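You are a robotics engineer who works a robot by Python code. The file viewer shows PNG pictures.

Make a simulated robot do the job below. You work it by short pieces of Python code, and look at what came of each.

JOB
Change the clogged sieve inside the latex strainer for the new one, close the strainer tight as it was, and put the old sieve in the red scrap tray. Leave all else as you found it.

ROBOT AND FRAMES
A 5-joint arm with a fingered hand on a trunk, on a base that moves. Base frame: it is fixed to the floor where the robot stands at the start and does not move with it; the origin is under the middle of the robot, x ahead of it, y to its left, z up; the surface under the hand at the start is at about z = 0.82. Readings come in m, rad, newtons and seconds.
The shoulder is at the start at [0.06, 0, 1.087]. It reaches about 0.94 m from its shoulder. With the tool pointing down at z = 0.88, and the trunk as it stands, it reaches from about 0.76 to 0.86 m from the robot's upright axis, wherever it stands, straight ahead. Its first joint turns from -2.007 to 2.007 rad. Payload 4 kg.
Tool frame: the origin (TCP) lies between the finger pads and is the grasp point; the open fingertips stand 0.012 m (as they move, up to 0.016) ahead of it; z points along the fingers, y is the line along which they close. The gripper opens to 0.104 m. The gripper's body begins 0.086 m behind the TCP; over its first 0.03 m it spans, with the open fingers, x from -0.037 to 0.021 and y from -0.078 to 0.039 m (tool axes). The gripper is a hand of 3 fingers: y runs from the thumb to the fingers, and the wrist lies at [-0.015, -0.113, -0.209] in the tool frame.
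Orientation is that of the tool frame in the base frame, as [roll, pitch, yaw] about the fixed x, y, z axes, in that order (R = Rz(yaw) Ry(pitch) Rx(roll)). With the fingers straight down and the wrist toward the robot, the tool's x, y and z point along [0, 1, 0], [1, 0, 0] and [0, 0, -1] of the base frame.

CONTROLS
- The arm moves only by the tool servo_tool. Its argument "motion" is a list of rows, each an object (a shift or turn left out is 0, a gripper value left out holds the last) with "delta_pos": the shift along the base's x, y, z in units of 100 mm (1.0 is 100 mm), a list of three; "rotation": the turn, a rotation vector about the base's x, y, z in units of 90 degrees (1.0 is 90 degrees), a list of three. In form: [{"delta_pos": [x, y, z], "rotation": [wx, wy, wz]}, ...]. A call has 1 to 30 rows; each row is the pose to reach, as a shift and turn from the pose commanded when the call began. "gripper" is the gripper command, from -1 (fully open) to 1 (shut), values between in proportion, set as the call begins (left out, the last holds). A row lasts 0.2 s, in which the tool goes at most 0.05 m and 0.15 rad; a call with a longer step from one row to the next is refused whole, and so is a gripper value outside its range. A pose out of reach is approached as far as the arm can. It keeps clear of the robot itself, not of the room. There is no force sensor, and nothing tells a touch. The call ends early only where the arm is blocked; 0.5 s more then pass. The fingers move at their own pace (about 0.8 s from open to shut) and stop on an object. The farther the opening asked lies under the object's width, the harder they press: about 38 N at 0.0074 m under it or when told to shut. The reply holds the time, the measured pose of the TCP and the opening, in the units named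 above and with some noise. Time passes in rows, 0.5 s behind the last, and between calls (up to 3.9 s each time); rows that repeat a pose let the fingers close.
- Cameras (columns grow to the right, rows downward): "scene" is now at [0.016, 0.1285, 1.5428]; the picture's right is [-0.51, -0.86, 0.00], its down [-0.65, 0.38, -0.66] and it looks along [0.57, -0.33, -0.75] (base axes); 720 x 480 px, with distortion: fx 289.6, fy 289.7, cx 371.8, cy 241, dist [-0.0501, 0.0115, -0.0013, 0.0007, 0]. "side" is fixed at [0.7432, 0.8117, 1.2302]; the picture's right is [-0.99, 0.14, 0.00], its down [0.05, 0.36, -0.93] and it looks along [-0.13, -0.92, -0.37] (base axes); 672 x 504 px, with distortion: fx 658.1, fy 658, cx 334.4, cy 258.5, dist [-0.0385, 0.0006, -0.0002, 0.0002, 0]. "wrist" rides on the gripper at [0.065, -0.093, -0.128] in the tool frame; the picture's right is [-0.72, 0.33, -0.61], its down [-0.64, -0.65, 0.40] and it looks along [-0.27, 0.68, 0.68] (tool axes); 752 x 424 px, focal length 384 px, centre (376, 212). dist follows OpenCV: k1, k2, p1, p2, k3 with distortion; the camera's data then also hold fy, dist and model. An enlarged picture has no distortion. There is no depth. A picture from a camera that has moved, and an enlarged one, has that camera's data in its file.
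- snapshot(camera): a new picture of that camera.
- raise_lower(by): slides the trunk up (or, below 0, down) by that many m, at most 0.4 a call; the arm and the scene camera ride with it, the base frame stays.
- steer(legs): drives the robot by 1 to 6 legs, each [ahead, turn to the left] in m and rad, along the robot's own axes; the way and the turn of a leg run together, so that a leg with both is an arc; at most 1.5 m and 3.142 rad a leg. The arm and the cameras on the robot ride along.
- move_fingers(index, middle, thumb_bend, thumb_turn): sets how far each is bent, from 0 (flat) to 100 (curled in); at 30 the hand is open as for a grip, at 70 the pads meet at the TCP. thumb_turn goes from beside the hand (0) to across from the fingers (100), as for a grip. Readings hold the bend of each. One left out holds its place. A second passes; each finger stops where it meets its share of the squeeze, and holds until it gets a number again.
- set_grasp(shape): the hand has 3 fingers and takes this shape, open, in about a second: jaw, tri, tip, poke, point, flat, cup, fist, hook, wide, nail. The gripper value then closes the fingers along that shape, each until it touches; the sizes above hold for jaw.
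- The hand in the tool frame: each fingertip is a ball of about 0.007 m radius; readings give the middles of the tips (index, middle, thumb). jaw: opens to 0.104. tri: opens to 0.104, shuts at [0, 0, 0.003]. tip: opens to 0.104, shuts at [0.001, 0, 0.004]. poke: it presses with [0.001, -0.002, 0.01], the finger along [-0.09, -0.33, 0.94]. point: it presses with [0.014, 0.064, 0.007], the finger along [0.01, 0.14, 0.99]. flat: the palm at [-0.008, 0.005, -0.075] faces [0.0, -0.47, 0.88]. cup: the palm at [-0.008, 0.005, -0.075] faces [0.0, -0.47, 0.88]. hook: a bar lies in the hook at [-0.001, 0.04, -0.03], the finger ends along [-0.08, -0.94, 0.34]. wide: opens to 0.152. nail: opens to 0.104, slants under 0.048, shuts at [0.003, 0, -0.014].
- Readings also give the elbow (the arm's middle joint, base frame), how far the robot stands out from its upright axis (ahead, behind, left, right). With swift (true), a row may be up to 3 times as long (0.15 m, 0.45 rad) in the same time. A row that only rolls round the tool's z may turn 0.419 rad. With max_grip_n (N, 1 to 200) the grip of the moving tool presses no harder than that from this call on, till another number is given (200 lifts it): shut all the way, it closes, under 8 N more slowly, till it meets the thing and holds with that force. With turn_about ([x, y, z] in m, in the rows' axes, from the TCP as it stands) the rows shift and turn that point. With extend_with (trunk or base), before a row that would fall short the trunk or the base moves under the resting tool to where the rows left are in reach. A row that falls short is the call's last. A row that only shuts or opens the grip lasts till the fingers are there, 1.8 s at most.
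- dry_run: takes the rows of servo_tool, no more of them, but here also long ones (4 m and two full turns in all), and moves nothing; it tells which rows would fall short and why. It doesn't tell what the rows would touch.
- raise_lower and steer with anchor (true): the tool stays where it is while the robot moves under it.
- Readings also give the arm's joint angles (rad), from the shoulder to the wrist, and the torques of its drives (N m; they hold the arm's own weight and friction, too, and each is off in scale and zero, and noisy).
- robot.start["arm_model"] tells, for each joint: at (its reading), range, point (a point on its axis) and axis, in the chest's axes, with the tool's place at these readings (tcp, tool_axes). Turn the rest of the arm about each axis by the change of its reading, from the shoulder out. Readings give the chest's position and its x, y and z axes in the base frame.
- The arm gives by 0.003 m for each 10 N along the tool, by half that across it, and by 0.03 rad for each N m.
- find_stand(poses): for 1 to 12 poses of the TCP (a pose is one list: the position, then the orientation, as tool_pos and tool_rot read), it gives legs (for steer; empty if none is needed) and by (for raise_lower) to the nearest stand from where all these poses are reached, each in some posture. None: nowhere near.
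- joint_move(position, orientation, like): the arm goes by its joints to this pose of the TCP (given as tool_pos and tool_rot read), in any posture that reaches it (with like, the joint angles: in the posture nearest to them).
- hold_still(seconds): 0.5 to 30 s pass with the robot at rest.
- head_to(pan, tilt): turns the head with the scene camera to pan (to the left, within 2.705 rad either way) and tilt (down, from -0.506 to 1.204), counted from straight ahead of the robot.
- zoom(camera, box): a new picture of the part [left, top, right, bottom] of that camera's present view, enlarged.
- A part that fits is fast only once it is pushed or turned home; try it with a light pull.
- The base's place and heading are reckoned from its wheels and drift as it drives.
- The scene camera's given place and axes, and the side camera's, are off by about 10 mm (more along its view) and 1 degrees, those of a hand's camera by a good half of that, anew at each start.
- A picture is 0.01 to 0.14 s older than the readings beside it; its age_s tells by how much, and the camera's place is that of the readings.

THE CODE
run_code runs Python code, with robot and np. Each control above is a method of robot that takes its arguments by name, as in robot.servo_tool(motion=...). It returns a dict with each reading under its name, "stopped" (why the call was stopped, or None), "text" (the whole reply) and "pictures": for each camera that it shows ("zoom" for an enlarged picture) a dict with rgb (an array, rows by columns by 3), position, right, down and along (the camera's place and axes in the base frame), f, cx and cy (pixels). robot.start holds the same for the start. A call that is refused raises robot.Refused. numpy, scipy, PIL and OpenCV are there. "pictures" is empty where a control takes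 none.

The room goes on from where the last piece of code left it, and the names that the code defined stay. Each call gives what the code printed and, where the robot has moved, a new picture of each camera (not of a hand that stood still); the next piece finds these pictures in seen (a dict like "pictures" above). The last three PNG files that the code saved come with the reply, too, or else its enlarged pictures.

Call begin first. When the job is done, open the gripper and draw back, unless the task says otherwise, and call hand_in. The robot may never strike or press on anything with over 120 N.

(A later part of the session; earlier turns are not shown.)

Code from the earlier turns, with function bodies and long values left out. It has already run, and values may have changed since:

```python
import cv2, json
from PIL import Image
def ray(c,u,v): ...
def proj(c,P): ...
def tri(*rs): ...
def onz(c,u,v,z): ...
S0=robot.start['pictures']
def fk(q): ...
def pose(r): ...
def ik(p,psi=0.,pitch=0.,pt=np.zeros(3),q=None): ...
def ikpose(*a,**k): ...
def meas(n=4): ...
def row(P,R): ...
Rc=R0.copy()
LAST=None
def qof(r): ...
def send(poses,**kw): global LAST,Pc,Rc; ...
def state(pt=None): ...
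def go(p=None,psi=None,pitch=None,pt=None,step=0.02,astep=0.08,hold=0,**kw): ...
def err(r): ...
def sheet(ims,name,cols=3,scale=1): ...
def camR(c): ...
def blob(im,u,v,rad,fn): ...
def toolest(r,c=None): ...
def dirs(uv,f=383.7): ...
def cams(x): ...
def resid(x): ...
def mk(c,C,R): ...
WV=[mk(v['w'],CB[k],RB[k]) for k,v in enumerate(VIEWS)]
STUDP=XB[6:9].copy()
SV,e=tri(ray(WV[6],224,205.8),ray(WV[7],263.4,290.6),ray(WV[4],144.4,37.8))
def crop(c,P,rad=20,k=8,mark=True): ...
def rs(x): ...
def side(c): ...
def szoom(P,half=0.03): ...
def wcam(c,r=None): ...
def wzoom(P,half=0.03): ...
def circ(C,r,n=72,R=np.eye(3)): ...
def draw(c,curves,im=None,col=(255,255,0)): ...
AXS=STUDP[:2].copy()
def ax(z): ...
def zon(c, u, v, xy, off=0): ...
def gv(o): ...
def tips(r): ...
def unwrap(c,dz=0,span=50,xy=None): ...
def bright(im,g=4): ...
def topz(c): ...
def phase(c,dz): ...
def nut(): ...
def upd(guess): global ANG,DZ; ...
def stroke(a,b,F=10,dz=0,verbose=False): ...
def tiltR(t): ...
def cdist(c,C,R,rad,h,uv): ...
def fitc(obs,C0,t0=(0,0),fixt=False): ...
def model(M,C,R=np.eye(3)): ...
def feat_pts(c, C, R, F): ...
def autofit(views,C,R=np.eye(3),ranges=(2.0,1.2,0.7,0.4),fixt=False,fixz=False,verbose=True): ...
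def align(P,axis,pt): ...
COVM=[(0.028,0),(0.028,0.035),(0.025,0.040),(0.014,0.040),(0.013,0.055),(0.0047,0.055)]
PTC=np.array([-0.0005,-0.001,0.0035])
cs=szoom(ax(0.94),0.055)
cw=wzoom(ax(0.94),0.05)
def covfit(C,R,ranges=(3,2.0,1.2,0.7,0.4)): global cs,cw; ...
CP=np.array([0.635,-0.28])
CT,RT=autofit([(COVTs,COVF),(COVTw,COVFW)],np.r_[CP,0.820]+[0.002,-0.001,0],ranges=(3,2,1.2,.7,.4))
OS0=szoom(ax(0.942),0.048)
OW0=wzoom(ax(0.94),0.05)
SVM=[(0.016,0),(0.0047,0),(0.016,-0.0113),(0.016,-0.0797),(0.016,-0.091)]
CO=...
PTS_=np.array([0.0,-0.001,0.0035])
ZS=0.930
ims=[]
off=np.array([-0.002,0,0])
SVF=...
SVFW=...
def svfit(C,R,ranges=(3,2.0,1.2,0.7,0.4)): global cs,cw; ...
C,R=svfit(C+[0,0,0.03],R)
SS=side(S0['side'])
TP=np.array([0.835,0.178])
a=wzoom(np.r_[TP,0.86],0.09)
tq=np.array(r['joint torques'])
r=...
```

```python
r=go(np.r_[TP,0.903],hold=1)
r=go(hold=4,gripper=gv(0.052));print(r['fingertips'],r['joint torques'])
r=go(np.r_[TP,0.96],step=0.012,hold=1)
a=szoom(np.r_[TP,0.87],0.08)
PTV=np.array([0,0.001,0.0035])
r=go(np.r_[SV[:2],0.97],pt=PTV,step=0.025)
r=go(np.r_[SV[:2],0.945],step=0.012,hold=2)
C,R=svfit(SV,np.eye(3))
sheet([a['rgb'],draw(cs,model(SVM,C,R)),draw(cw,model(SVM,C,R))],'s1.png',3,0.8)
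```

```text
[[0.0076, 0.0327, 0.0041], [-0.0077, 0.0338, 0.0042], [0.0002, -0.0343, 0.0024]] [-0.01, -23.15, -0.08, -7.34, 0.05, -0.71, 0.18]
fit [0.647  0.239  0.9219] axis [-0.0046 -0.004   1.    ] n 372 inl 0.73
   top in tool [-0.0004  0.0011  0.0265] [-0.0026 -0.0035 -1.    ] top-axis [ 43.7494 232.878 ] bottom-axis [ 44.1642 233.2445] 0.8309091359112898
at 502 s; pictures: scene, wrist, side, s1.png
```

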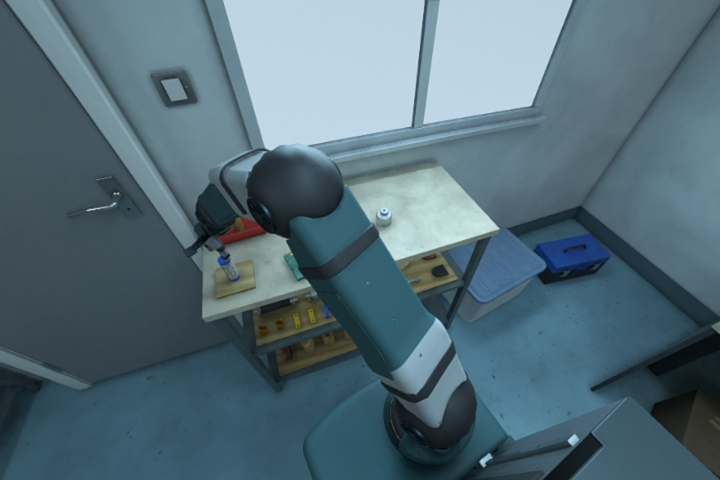

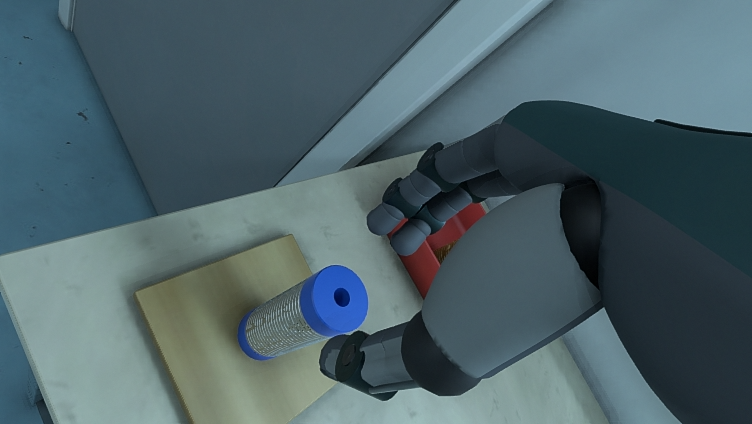

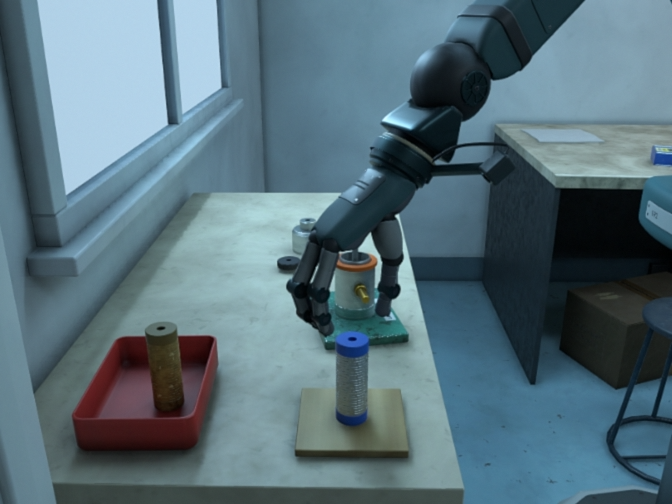

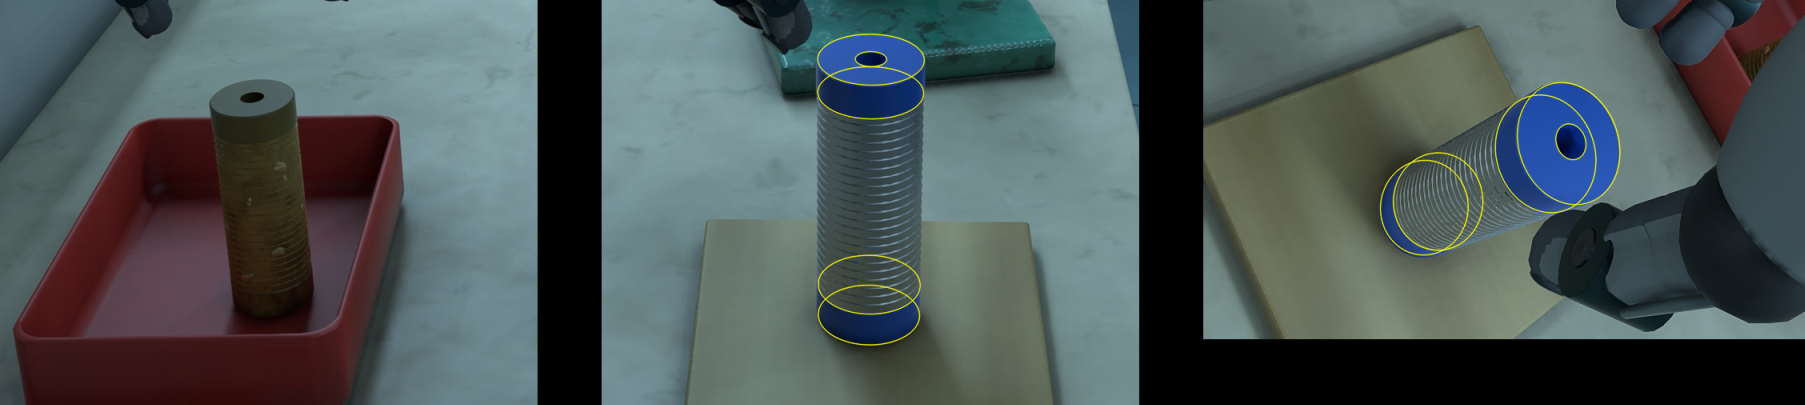

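```python
r=go(np.r_[SV[:2],0.9095],step=0.008,hold=2)
r=go(hold=3,gripper=gv(0.036));print(err(r),(tips(r)-SV)@Rc)
r=go(hold=7,gripper=1,max_grip_n=20);print(r['opening'],r['fingertips'],err(r),r['joint torques'])
C,R=svfit(C,R)
r=go(np.r_[SV[:2],0.9195],step=0.004,hold=3);print(r['opening'],r['fingertips'],err(r),r['joint torques'])
C,R=svfit(C+[0,0,0.01],R)
sheet([draw(cs,model(SVM,C,R)),draw(cw,model(SVM,C,R))],'s1.png',2)
```

```text
fk-cmd [ 0.   0.  -1.3] [ 0. -1.  0.] | meas-cmd [ 0.   1.1 -1.1] [ 1. -1.  0.] [[ 0.0083  0.0243  0.0139]
 [-0.008   0.0241  0.0139]
 [ 0.0004 -0.0267  0.0135]]
0.0221 [[0.0095, 0.0172, 0.0041], [-0.0108, 0.0187, 0.0034], [0.0, -0.0203, 0.0025]] fk-cmd [ 0.   0.  -1.3] [ 0. -1.  0.] | meas-cmd [ 0.   1.1 -1.3] [ 1. -1.  0.] [0.41, -17.85, -0.4, -6.72, 0.09, -0.81, 0.17]
fit [0.6471 0.2379 0.9226] axis [-0.0059 -0.0124  0.9999] n 360 inl 0.78
   top in tool [-0.0016  0.0003 -0.0106] [-0.0089 -0.0087 -0.9999] top-axis [ 43.8699 231.8034] bottom-axis [ 44.4049 232.9297] 0.8315866024352832
0.0221 [[0.0095, 0.0172, 0.0041], [-0.0108, 0.0187, 0.0034], [0.0, -0.0203, 0.0025]] fk-cmd [0.3 0.1 0. ] [ 1. -4.  0.] | meas-cmd [ 0.4  0.1 -2.8] [ 1. -1.  0.] [-0.14, -17.61, -0.19, -6.73, 0.1, -0.84, 0.15]
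fit [0.6472 0.2372 0.9324] axis [-0.0003 -0.015   0.9999] n 357 inl 0.74
   top in tool [-0.0018 -0.0001 -0.0105] [-0.0134 -0.0029 -0.9999] top-axis [ 43.9103 231.0295] bottom-axis [ 43.9401 232.3987] 0.8413937033415191
at 509 s; pictures: scene, wrist, side, s1.png
```

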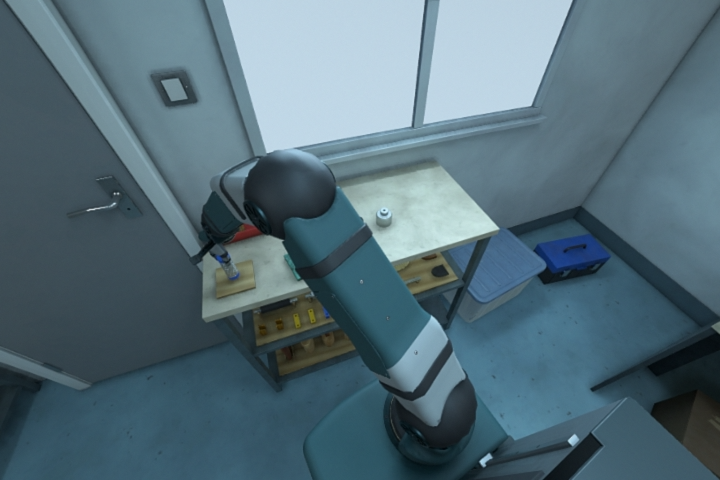

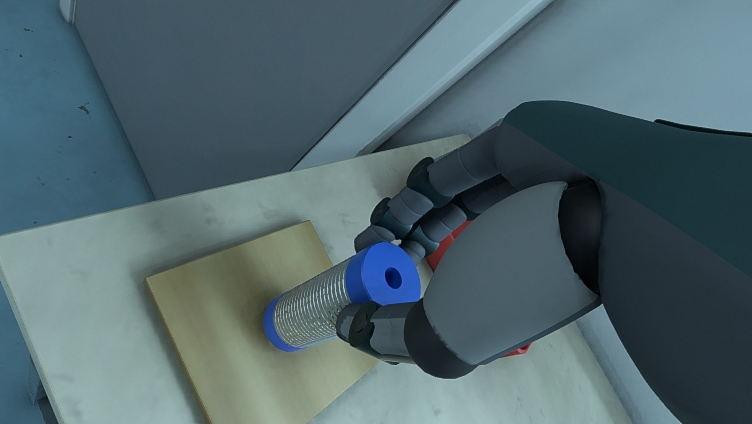

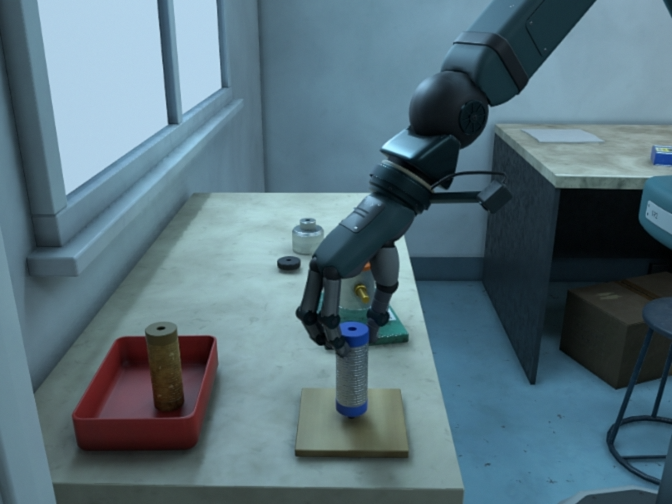

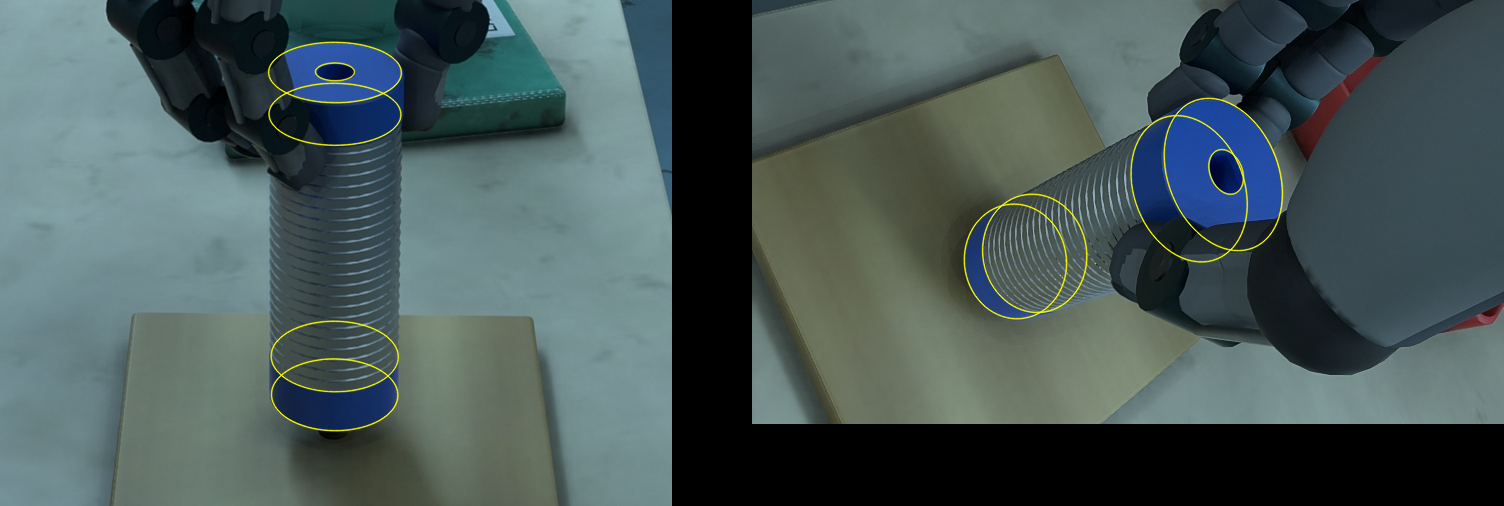

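```python
r=go(np.r_[SV[:2],0.96],step=0.005,hold=1);print(r['opening'],r['fingertips'],err(r),r['joint torques'])
a=szoom(np.r_[SV[:2],0.89],0.08)
r=go(np.r_[SV[:2],1.01],step=0.006,hold=0);print(r['opening'],r['fingertips'],err(r),r['joint torques'])
r=go(np.r_[SV[:2],1.085],step=0.015)
r=go(ax(1.085),step=0.02)
r=go(ax(1.072),step=0.006,hold=3);print(r['opening'],r['fingertips'],err(r),r['joint torques'])
Pt,Rt=toolest(r)
C,R=svfit(Pt+Rt@np.array([-0.0018,0,-0.0105]),np.eye(3))
sheet([a['rgb'],draw(cs,model(SVM,C,R)),draw(cw,model(SVM,C,R)+[circ(STUDP,0.003),circ(ax(0.9115),0.0293),circ(ax(0.916),0.0185)])],'s1.png',3)
```

```text
0.0221 [[0.0095, 0.0172, 0.0041], [-0.0108, 0.0187, 0.0034], [0.0, -0.0203, 0.0025]] fk-cmd [-1.1 -0.4 -1.5] [ 0. -1.  0.] | meas-cmd [-0.4  0.1 -0.8] [ 1. -1.  0.] [0.07, -17.47, -0.53, -6.48, 0.08, -0.78, 0.13]
0.0219 [[0.0088, 0.0164, 0.004], [-0.0078, 0.0174, 0.0042], [-0.0012, -0.0198, 0.0025]] fk-cmd [-1.2 -0.5 -1.2] [ 1. -2.  0.] | meas-cmd [-0.8  0.7 -0.4] [ 2. -3.  0.] [-0.34, -16.24, -0.45, -7.24, 0.11, -0.77, 0.16]
0.0216 [[0.0088, 0.0164, 0.004], [-0.0091, 0.0175, 0.0042], [0.0013, -0.0197, 0.0037]] fk-cmd [0.  0.1 0.3] [-1. -3.  2.] | meas-cmd [ 0.7  0.2 -1.7] [-1. -1. -0.] [0.21, -12.24, -0.47, -7.24, 0.05, -0.79, 0.11]
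fit [0.603  0.0045 1.0846] axis [ 0.0048 -0.0176  0.9998] n 358 inl 0.75
   top in tool [-0.0018  0.0004 -0.0095] [-0.0186  0.0067 -0.9998] top-axis [-0.2565 -1.6275] bottom-axis [-0.6915 -0.0252] 0.9936301866279618
at 519 s; pictures: scene, wrist, side
```

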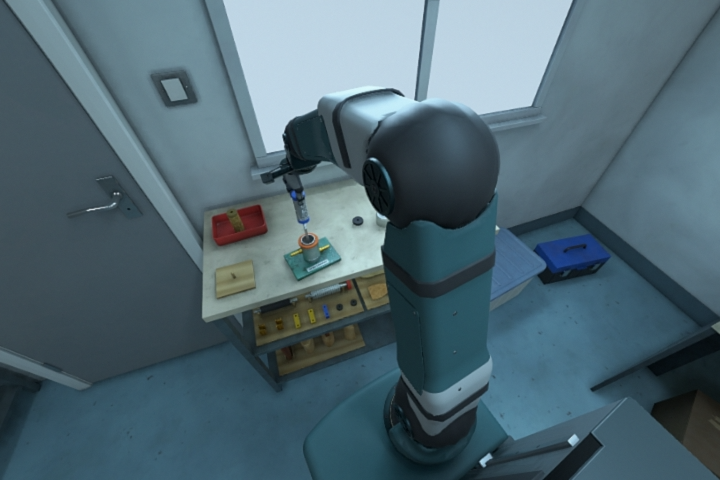

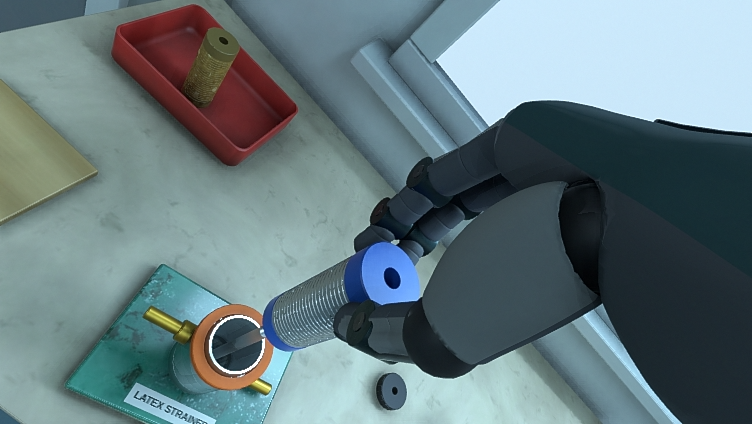

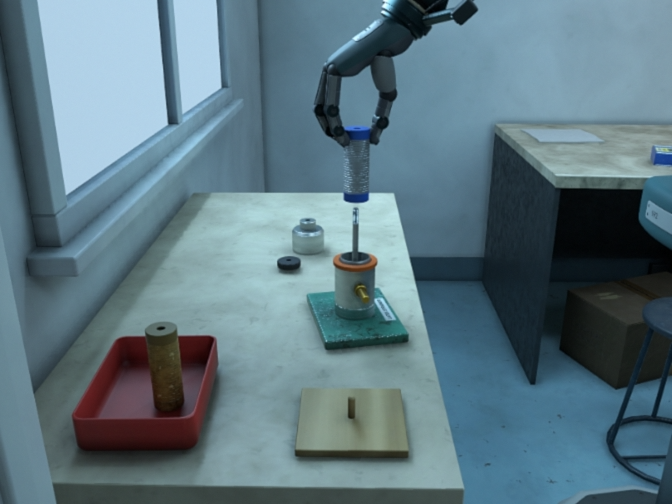

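View /workdir/runs/start0/s1.png

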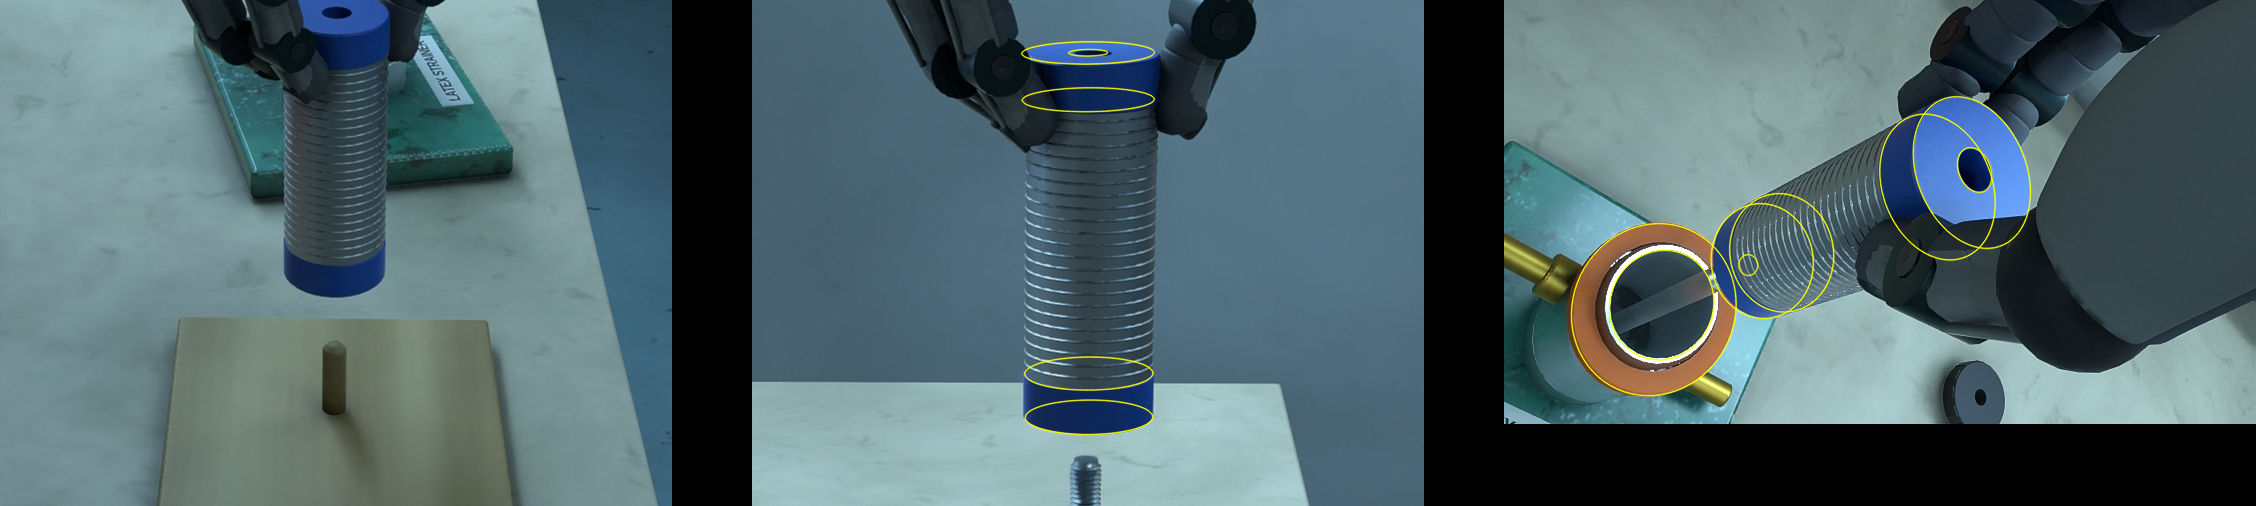

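```python
off=np.array([0.0007,0.0007,0])
r=go(ax(1.065)+off,step=0.004,hold=2);print(err(r),r['joint torques'])
C,R=svfit(C+off+[0,0,-0.007],R)
Bm=C-R[:,2]*0.091;e=AXS+[0.0001,0.0007]-Bm[:2];print('miss',e*1e3)
ims=[szoom(ax(0.985),0.025)['rgb']]
if np.linalg.norm(e)>0.0006: off[:2]+=e
tq=np.array(r['joint torques'])
for z in [1.062,1.059,1.056,1.052]:
    r=go(ax(z)+off,step=0.003,hold=1);print(z,r['opening'],r['fingertips'],err(r),r['joint torques'])
    if r['joint torques'][1]-tq[1]>1.5: break
ims.append(szoom(ax(0.985),0.025)['rgb'])
C,R=svfit(C+[0,0,z-1.065],R)
sheet(ims,'s1.png',2)
```

```text
fk-cmd [ 0.7 -0.5  0.1] [-0. -2. -1.] | meas-cmd [ 0.8  1.  -0.7] [-1. -1. -2.] [0.04, -12.45, -0.66, -7.27, 0.11, -0.82, 0.17]
fit [0.6045 0.0041 1.0773] axis [ 0.0054 -0.021   0.9998] n 353 inl 0.70
   top in tool [-0.003   0.0008 -0.0088] [-0.0213  0.0069 -0.9997] top-axis [ 1.2136 -2.021 ] bottom-axis [ 0.7267 -0.1126] 0.9862836296777046
miss [-0.6267  0.8126]
1.062 0.0216 [[0.0088, 0.0164, 0.004], [-0.0091, 0.0175, 0.0042], [0.0006, -0.02, 0.0032]] fk-cmd [ 0.7 -0.2 -0. ] [-0. -2. -0.] | meas-cmd [ 0.2  0.2 -0.7] [-1. -1. -1.] [0.26, -11.77, -0.48, -7.24, 0.09, -0.73, 0.13]
1.059 0.0216 [[0.0088, 0.0164, 0.004], [-0.0091, 0.0175, 0.0042], [0.0006, -0.02, 0.0032]] fk-cmd [ 0.7 -0.1 -0.4] [ 1. -2. -2.] | meas-cmd [ 1.3 -0.4 -1.1] [-1. -1. -1.] [0.22, -12.4, -0.41, -7.11, 0.08, -0.89, 0.17]
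1.056 0.0216 [[0.0088, 0.0164, 0.004], [-0.0091, 0.0175, 0.0042], [0.0006, -0.02, 0.0032]] fk-cmd [ 0.6  0.9 -0.3] [ 1. -2.  0.] | meas-cmd [ 1.5  0.9 -1.2] [-1. -1. -1.] [0.68, -11.81, -0.62, -7.3, 0.09, -0.87, 0.12]
1.052 0.0216 [[0.0088, 0.0164, 0.004], [-0.0091, 0.0175, 0.0042], [0.0006, -0.02, 0.0032]] fk-cmd [0.9 0.9 0. ] [ 1. -3.  0.] | meas-cmd [ 0.7  0.1 -1.3] [ 3. -1. -0.] [0.11, -11.98, -0.48, -6.98, 0.09, -0.85, 0.15]
fit [0.6037 0.006  1.0647] axis [ 0.0067 -0.021   0.9998] n 353 inl 0.78
   top in tool [-0.0022  0.0007 -0.0096] [-0.0187  0.0086 -0.9998] top-axis [ 0.4875 -0.1264] bottom-axis [-0.1191  1.782 ] 0.9736934195412583
at 523 s; pictures: scene, wrist, side, s1.png
```

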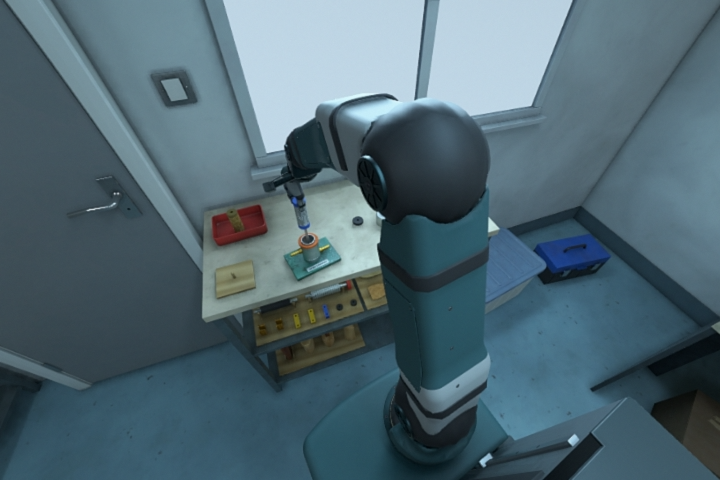

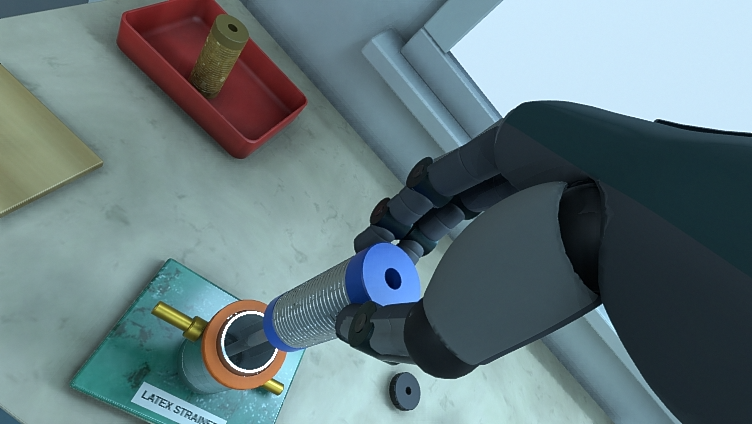

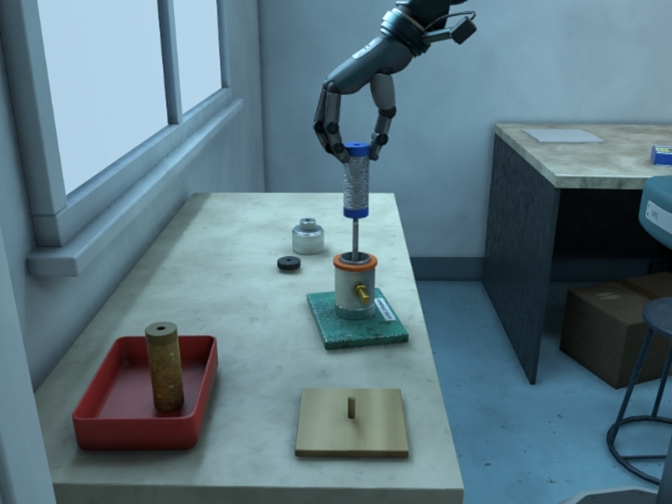

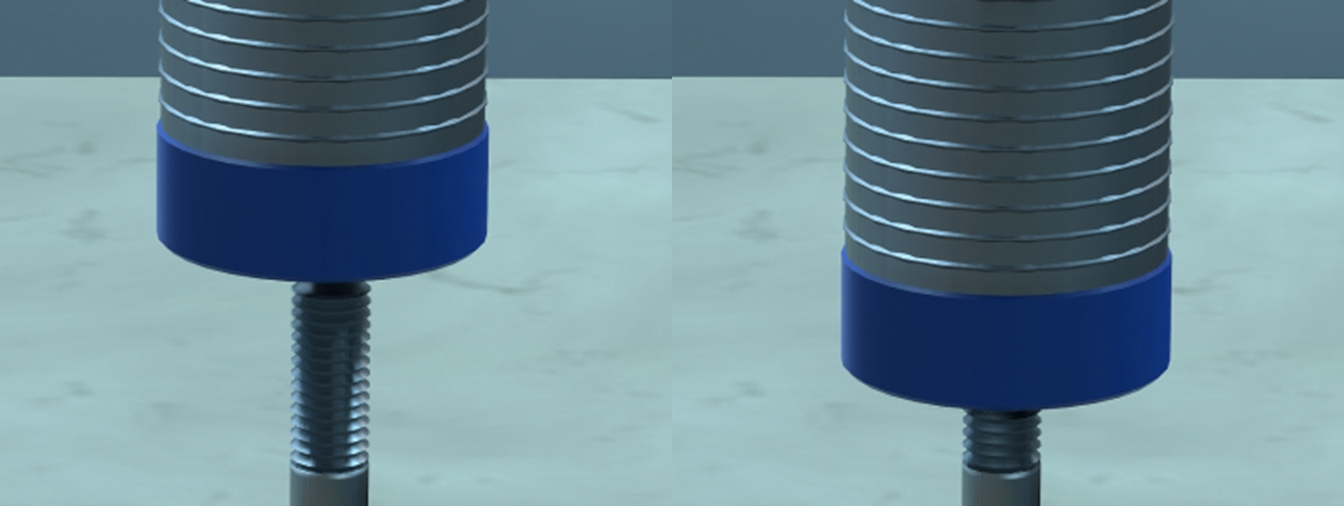

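```python
off2=off+[0,0.0005,0]
def loaded(r): return r['joint torques'][3]>-5.3
for z in [1.04,1.02,1.0,0.988,0.983,0.978,0.97,0.955,0.94,0.934,0.931,0.929]:
    r=go(ax(z)+off2,step=0.005,hold=1);print(z,r['opening'],r['fingertips'],err(r),r['joint torques'])
    if loaded(r): break
a=szoom(ax(0.942),0.048);b=wzoom(ax(0.94),0.05)
sheet([a['rgb'],b['rgb']],'s1.png',2)
```

```text
1.04 0.022 [[0.0088, 0.0164, 0.004], [-0.0092, 0.0186, 0.0035], [0.0006, -0.02, 0.0032]] fk-cmd [-0.   0.5  0.4] [ 1. -1. -1.] | meas-cmd [ 0.4 -0.4  0.3] [ 3. -3. -1.] [0.08, -11.31, -0.51, -6.16, 0.04, -0.48, 0.14]
1.02 0.0215 [[0.0076, 0.0154, 0.0042], [-0.0092, 0.0186, 0.0035], [0.0006, -0.02, 0.0032]] fk-cmd [-1.1 -0.6 -1.2] [ 1.  1. -3.] | meas-cmd [-0.2 -0.2 -1.6] [ 1. -3. -1.] [-0.06, -12.74, -0.56, -6.6, 0.09, -0.76, 0.13]
1.0 0.022 [[0.0076, 0.0154, 0.0042], [-0.0092, 0.0186, 0.0035], [0.0006, -0.02, 0.0032]] fk-cmd [-0.2  0.5 -1.3] [ 1.  0. -1.] | meas-cmd [ 0.6 -0.2 -0.9] [ 1. -3. -1.] [1.19, -12.94, -0.42, -6.04, 0.13, -0.82, 0.08]
0.988 0.021 [[0.0088, 0.0155, 0.0039], [-0.0094, 0.0191, 0.0038], [0.0014, -0.0185, 0.0025]] fk-cmd [ 0.5 -0.6  0.6] [ 1. -4. -3.] | meas-cmd [ 0.1 -0.6 -0.5] [-0. -2. -2.] [1.86, -12.24, -0.7, -5.72, 0.12, -0.61, 0.0]
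0.983 0.0207 [[0.0088, 0.0155, 0.0039], [-0.0094, 0.0191, 0.0038], [0.0001, -0.019, 0.0021]] fk-cmd [0.5 0.4 0.6] [ 1. -2. -1.] | meas-cmd [-0.4  0.3  0.4] [ 2.  1. -2.] [1.26, -12.65, -0.35, -6.28, 0.13, -0.77, 0.08]
0.978 0.0207 [[0.0088, 0.0155, 0.0039], [-0.0094, 0.0191, 0.0038], [0.0001, -0.019, 0.0021]] fk-cmd [1.  0.4 1.1] [ 1. -2. -1.] | meas-cmd [0.7 0.9 0.5] [-1.  1. -3.] [1.77, -12.77, -0.48, -6.77, 0.08, -0.96, 0.05]
0.97 0.0207 [[0.0088, 0.0155, 0.0039], [-0.0094, 0.0191, 0.0038], [0.0001, -0.019, 0.0021]] fk-cmd [-0.5  0.5 -0.4] [ 1.  1. -1.] | meas-cmd [0.3 1.5 0.3] [ 1.  1. -3.] [1.49, -12.46, -0.61, -5.59, 0.15, -0.85, 0.02]
0.955 0.0207 [[0.0088, 0.0155, 0.0039], [-0.0094, 0.0191, 0.0038], [0.0001, -0.019, 0.0021]] fk-cmd [1.1 0.4 0.4] [ 1. -3. -1.] | meas-cmd [ 0.3  0.5 -1.2] [-1. -2. -3.] [3.11, -13.29, -0.49, -5.68, 0.09, -0.86, -0.1]
0.94 0.0207 [[0.0088, 0.0155, 0.0039], [-0.0092, 0.0192, 0.0034], [0.0001, -0.019, 0.0021]] fk-cmd [-0.2  0.5 -1.2] [ 1. -1. -1.] | meas-cmd [ 0.8  0.1 -0.4] [-1. -3. -2.] [2.71, -12.71, -0.4, -5.15, 0.1, -0.57, -0.02]
at 532 s; pictures: scene, wrist, side, s1.png
```

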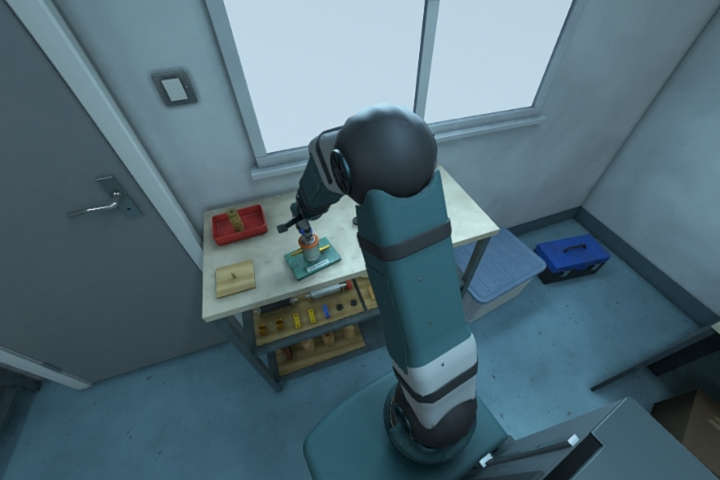

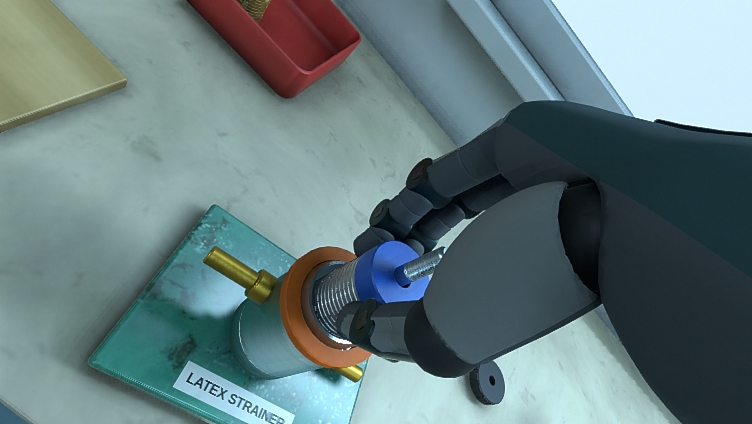

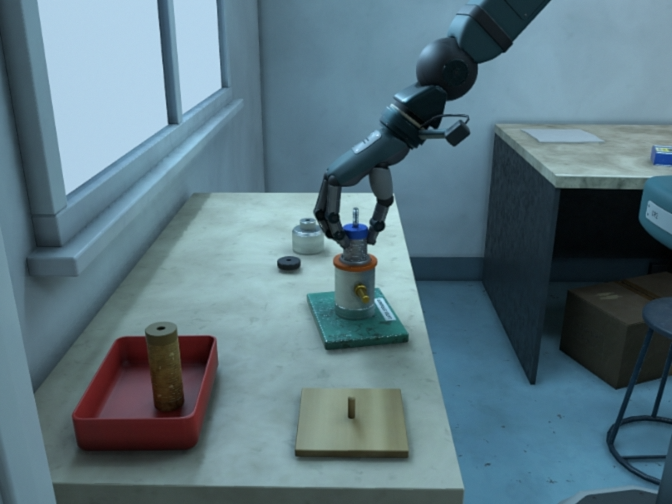

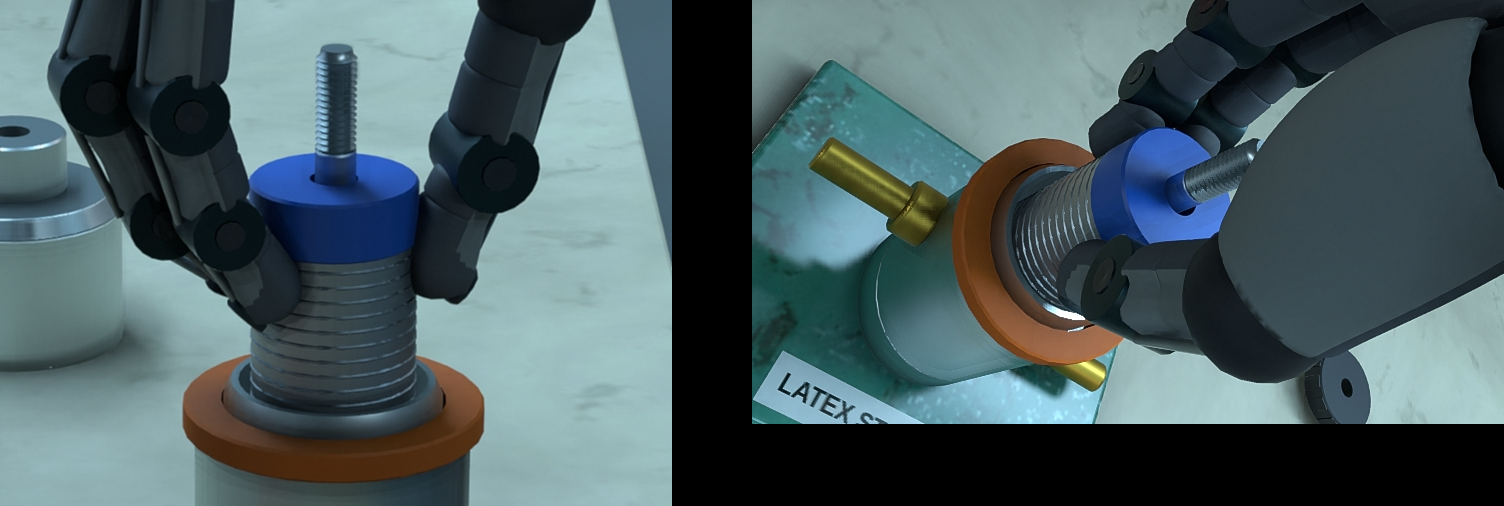

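```python
off3=off2+[0,0.0016,0]
def svtop():
    c=szoom(ax(0.942),0.048);return c
for z in [0.938,0.931,0.927,0.9255]:
    r=go(ax(z)+off3,step=0.004,hold=1,max_grip_n=12);print(z,r['opening'],r['fingertips'],err(r),r['joint torques'])
    if r['joint torques'][3]>-4.3: break
a=szoom(ax(0.942),0.048)
r=go(hold=4,gripper=gv(0.05))
r=go(ax(1.02),step=0.012,hold=2)
NS0=szoom(ax(0.942),0.048);NW0=wzoom(ax(0.94),0.05)
CN,RN=autofit([(NS0,[('arc',.0157,0,-180,175),('sil',.016,-.002,-.011,(-1,1))]),(NW0,[('arc',.0157,0,-180,175)])],ax(0.9415),fixt=True);print(CO)
sheet([a['rgb'],NS0['rgb'],OS0['rgb']],'s1.png',3,0.8)
```

```text
0.938 0.0213 [[0.0088, 0.0155, 0.0039], [-0.0092, 0.0192, 0.0034], [0.0001, -0.0198, 0.0029]] fk-cmd [ 0.2 -0.  -0.4] [ 2. -2. -3.] | meas-cmd [ 1.  -0.5 -0.7] [ 1. -2. -5.] [0.88, -13.47, -0.26, -5.64, 0.12, -0.6, 0.1]
0.931 0.0212 [[0.0088, 0.0155, 0.0039], [-0.0073, 0.0192, 0.0029], [-0.0005, -0.0202, 0.0032]] fk-cmd [ 1.1  0.6 -1.2] [ 3. -1. -3.] | meas-cmd [ 0.6  0.8 -2.3] [ 4. -1. -2.] [-0.17, -13.95, -0.19, -5.62, 0.15, -0.93, 0.13]
0.927 0.0219 [[0.0092, 0.0159, 0.0037], [-0.0073, 0.0192, 0.0029], [0.0001, -0.0196, 0.0035]] fk-cmd [ 0.3  0.6 -0.5] [ 3. -2. -3.] | meas-cmd [-1.3  1.2 -1.3] [ 4. -3. -2.] [-0.08, -13.64, -0.46, -5.9, 0.09, -0.83, 0.11]
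0.9255 0.0216 [[0.0092, 0.0159, 0.0037], [-0.0073, 0.0192, 0.0029], [0.0011, -0.02, 0.0024]] fk-cmd [ 0.3  0.6 -0.9] [ 3. -1. -3.] | meas-cmd [ 0.4  0.4 -1.8] [ 4. -3. -2.] [0.11, -14.09, -0.34, -5.77, 0.1, -0.56, 0.11]
fit [0.6035 0.0066 0.9417] axis [-0.  0.  1.] n 145 inl 0.68
[0.6037 0.0061 0.9418]
at 539 s; pictures: scene, wrist, side, s1.png
```

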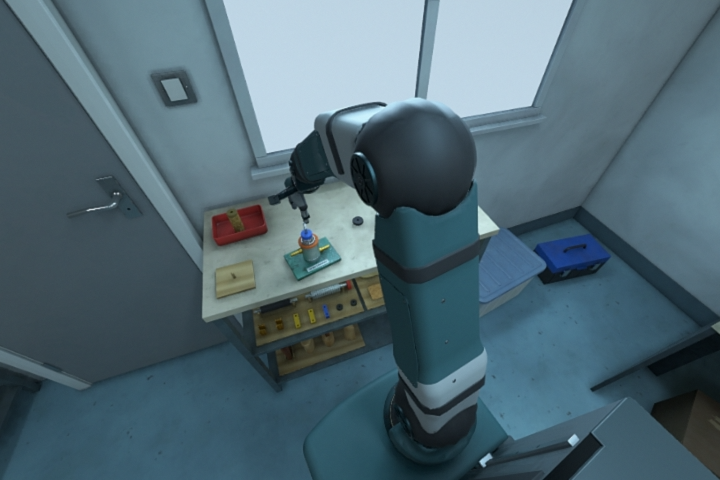

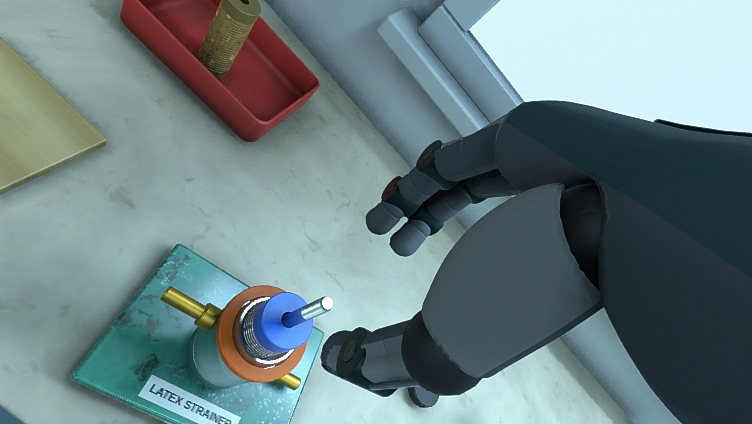

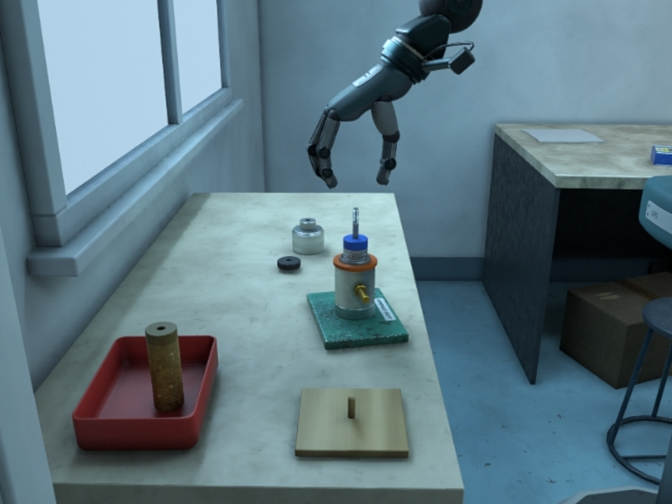

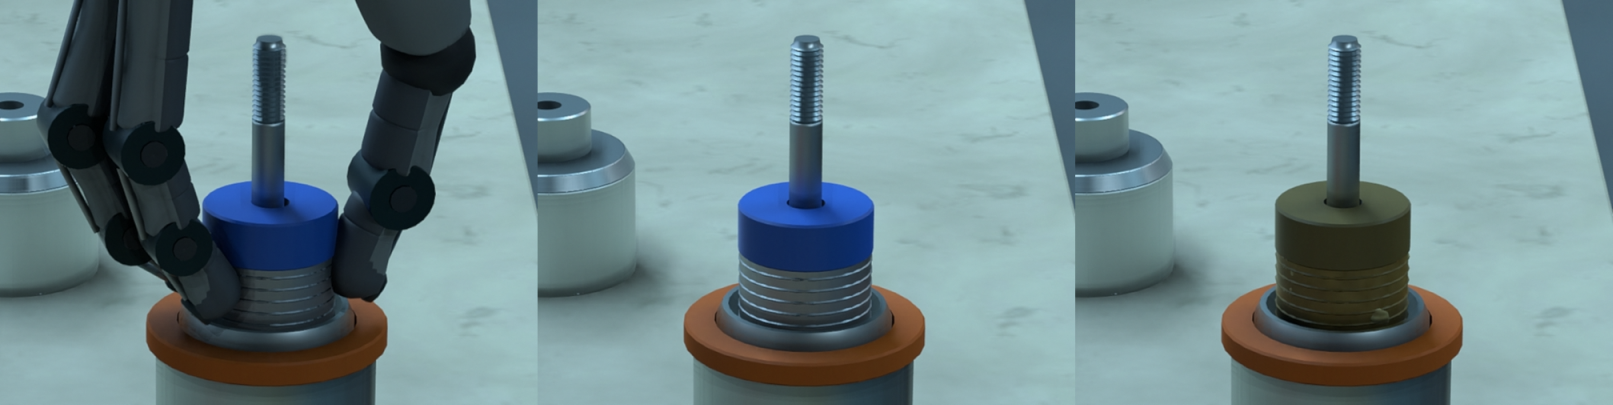

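```python
r=go(ax(1.03),pt=PTC,gripper=gv(0.078))
r=go(np.r_[CP,1.03],step=0.03)
r=go(np.r_[CP,0.895],step=0.025,hold=2)
C,R=covfit(CT,np.eye(3))
Pt,Rt=toolest(r);d=Rt.T@(C-Pt)-np.array([0,-0.0003,0]);d[2]=0;corr=Rt@d;corr[2]=0;print('corr',corr)
CP2=CP+corr[:2]*0.7
r=go(np.r_[CP2,0.8445],step=0.01,hold=2)
r=go(hold=7,gripper=1,max_grip_n=25);print(r['opening'],r['fingertips'],err(r),r['joint torques'])
r=go(np.r_[CP2,0.86],step=0.004,hold=2);print(r['opening'],r['fingertips'],err(r),r['joint torques'])
C,R=covfit(C+[0,0,0.0155],R)
if r['opening']>0.038:
    r=go(np.r_[CP2,1.04],step=0.02)
    r=go(ax(1.04),step=0.02)
    r=go(ax(0.9785),step=0.008,hold=3);print(r['opening'],r['fingertips'],err(r),r['joint torques'])
    C,R=covfit(ax(0.9785-0.024),R);print('hole mouth - axis',(C+R[:,2]*0.0353-ax(0))*1e3)
sheet([draw(cs,model(COVM,C,R)),draw(cw,model(COVM,C,R)+[circ(ax(0.9115),0.0293)])],'s1.png',2)
```

```text
fit [ 0.6368 -0.2796  0.819 ] axis [-0.0026 -0.0141  0.9999] n 278 inl 0.53
   in tool [-0.0001  0.0007  0.0532] [-0.0126  0.0032 -0.9999]
corr [ 0.0009 -0.0002  0.    ]
0.0423 [[0.0095, 0.0297, 0.0043], [-0.0087, 0.0279, 0.004], [-0.0005, -0.0332, 0.003]] fk-cmd [ 0.2  0.5 -0.8] [ 2. -1. -2.] | meas-cmd [ 0.5  0.4 -1.8] [ 1. -1. -1.] [-0.15, -18.8, -0.62, -5.74, 0.12, -0.72, 0.13]
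0.0423 [[0.0095, 0.0297, 0.0043], [-0.0087, 0.0279, 0.004], [-0.0005, -0.0332, 0.003]] fk-cmd [-0.8  1.  -1.4] [ 2.  1. -1.] | meas-cmd [-0.7  1.3 -1.7] [ 1.  0. -1.] [0.39, -19.47, -0.61, -6.59, 0.14, -0.96, 0.17]
fit [ 0.6368 -0.28    0.8338] axis [0.006  0.0055 1.    ] n 248 inl 0.74
   in tool [-0.0004  0.0012  0.0034] [ 0.0088  0.0019 -1.    ]
0.0411 [[0.0095, 0.0297, 0.0043], [-0.0079, 0.0284, 0.0037], [-0.0001, -0.0339, 0.0027]] fk-cmd [ 0.6  0.9 -0.3] [ 1.  3. -0.] | meas-cmd [ 0.2  1.3 -0.7] [2. 4. 1.] [0.01, -14.26, -0.79, -6.84, 0.08, -0.93, 0.14]
fit [0.6035 0.0088 0.9555] axis [0.0074 0.0141 0.9999] n 252 inl 0.66
   in tool [ 0.0015 -0.001   0.0012] [ 0.0158  0.0038 -0.9999]
hole mouth - axis [  0.4991   3.1872 990.8307]
at 557 s; pictures: scene, wrist, side, s1.png
```

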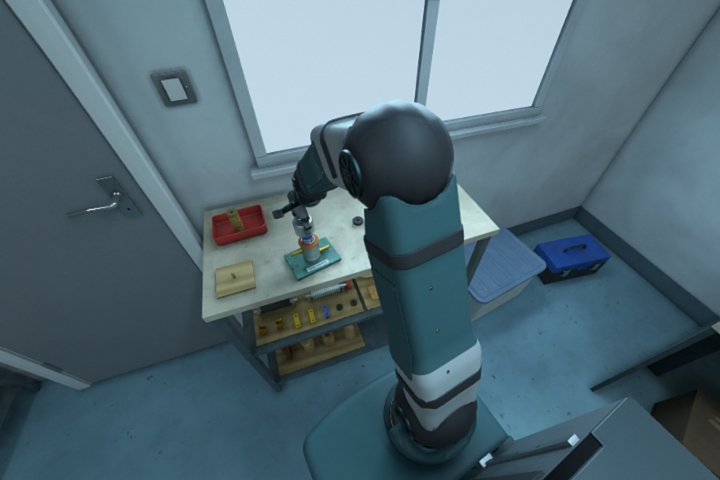

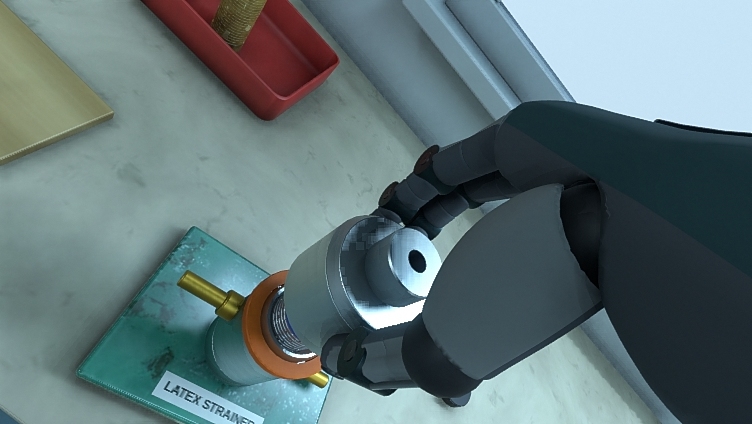

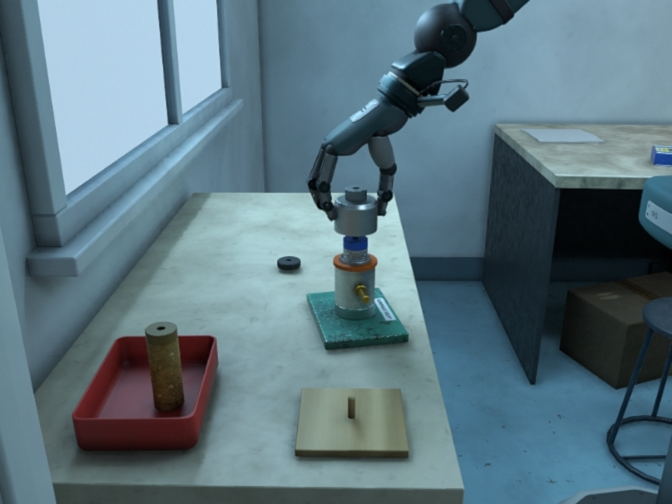

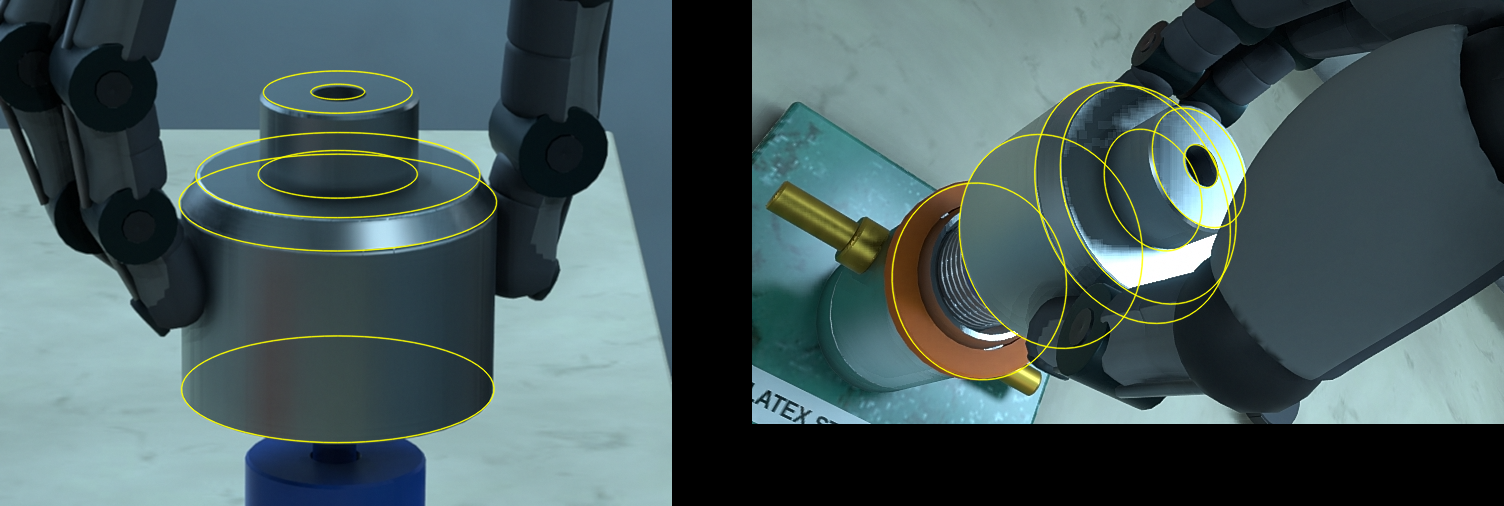

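```python
GF=[('arc',.0287,0,-80,80)]
def gasket(c,rg=(2.5,1.5,.8,.4)): 
    return autofit([(c,[('arc',.0294,-0.0047,-70,70),('arc',.0288,0,-70,70)])],ax(0.9113),ranges=rg,fixt=True,fixz=True,verbose=False)[0]
def studc(c):
    u,v=proj(c,STUDP)[0];k=c['f']/((STUDP-c['position'])@c['along'])*1e-3
    return autofit([(c,[('arc',.003,0,-180,175)])],STUDP,ranges=(1.2,.7,.4),fixt=True,fixz=True,verbose=False)[0]
for c in [OW0,NW0]: print((gasket(c)-ax(0))[:2]*1e3,(studc(c)-ax(0))[:2]*1e3)
g=gasket(cw);print((g-ax(0))[:2]*1e3)
G=lambda c,g: draw(c,[circ(g,.0288),circ(g+[0,0,-.0047],.0294)])
sheet([G(NW0,gasket(NW0)),G(cw,g)],'s1.png',2)
```

```text
[0.1474 0.2279] [ 0.565  -0.2207]
[ 0.0243 -0.0249] [ 0.4126 -0.34  ]
[0.3826 0.4997]
at 557 s; pictures: s1.png
```

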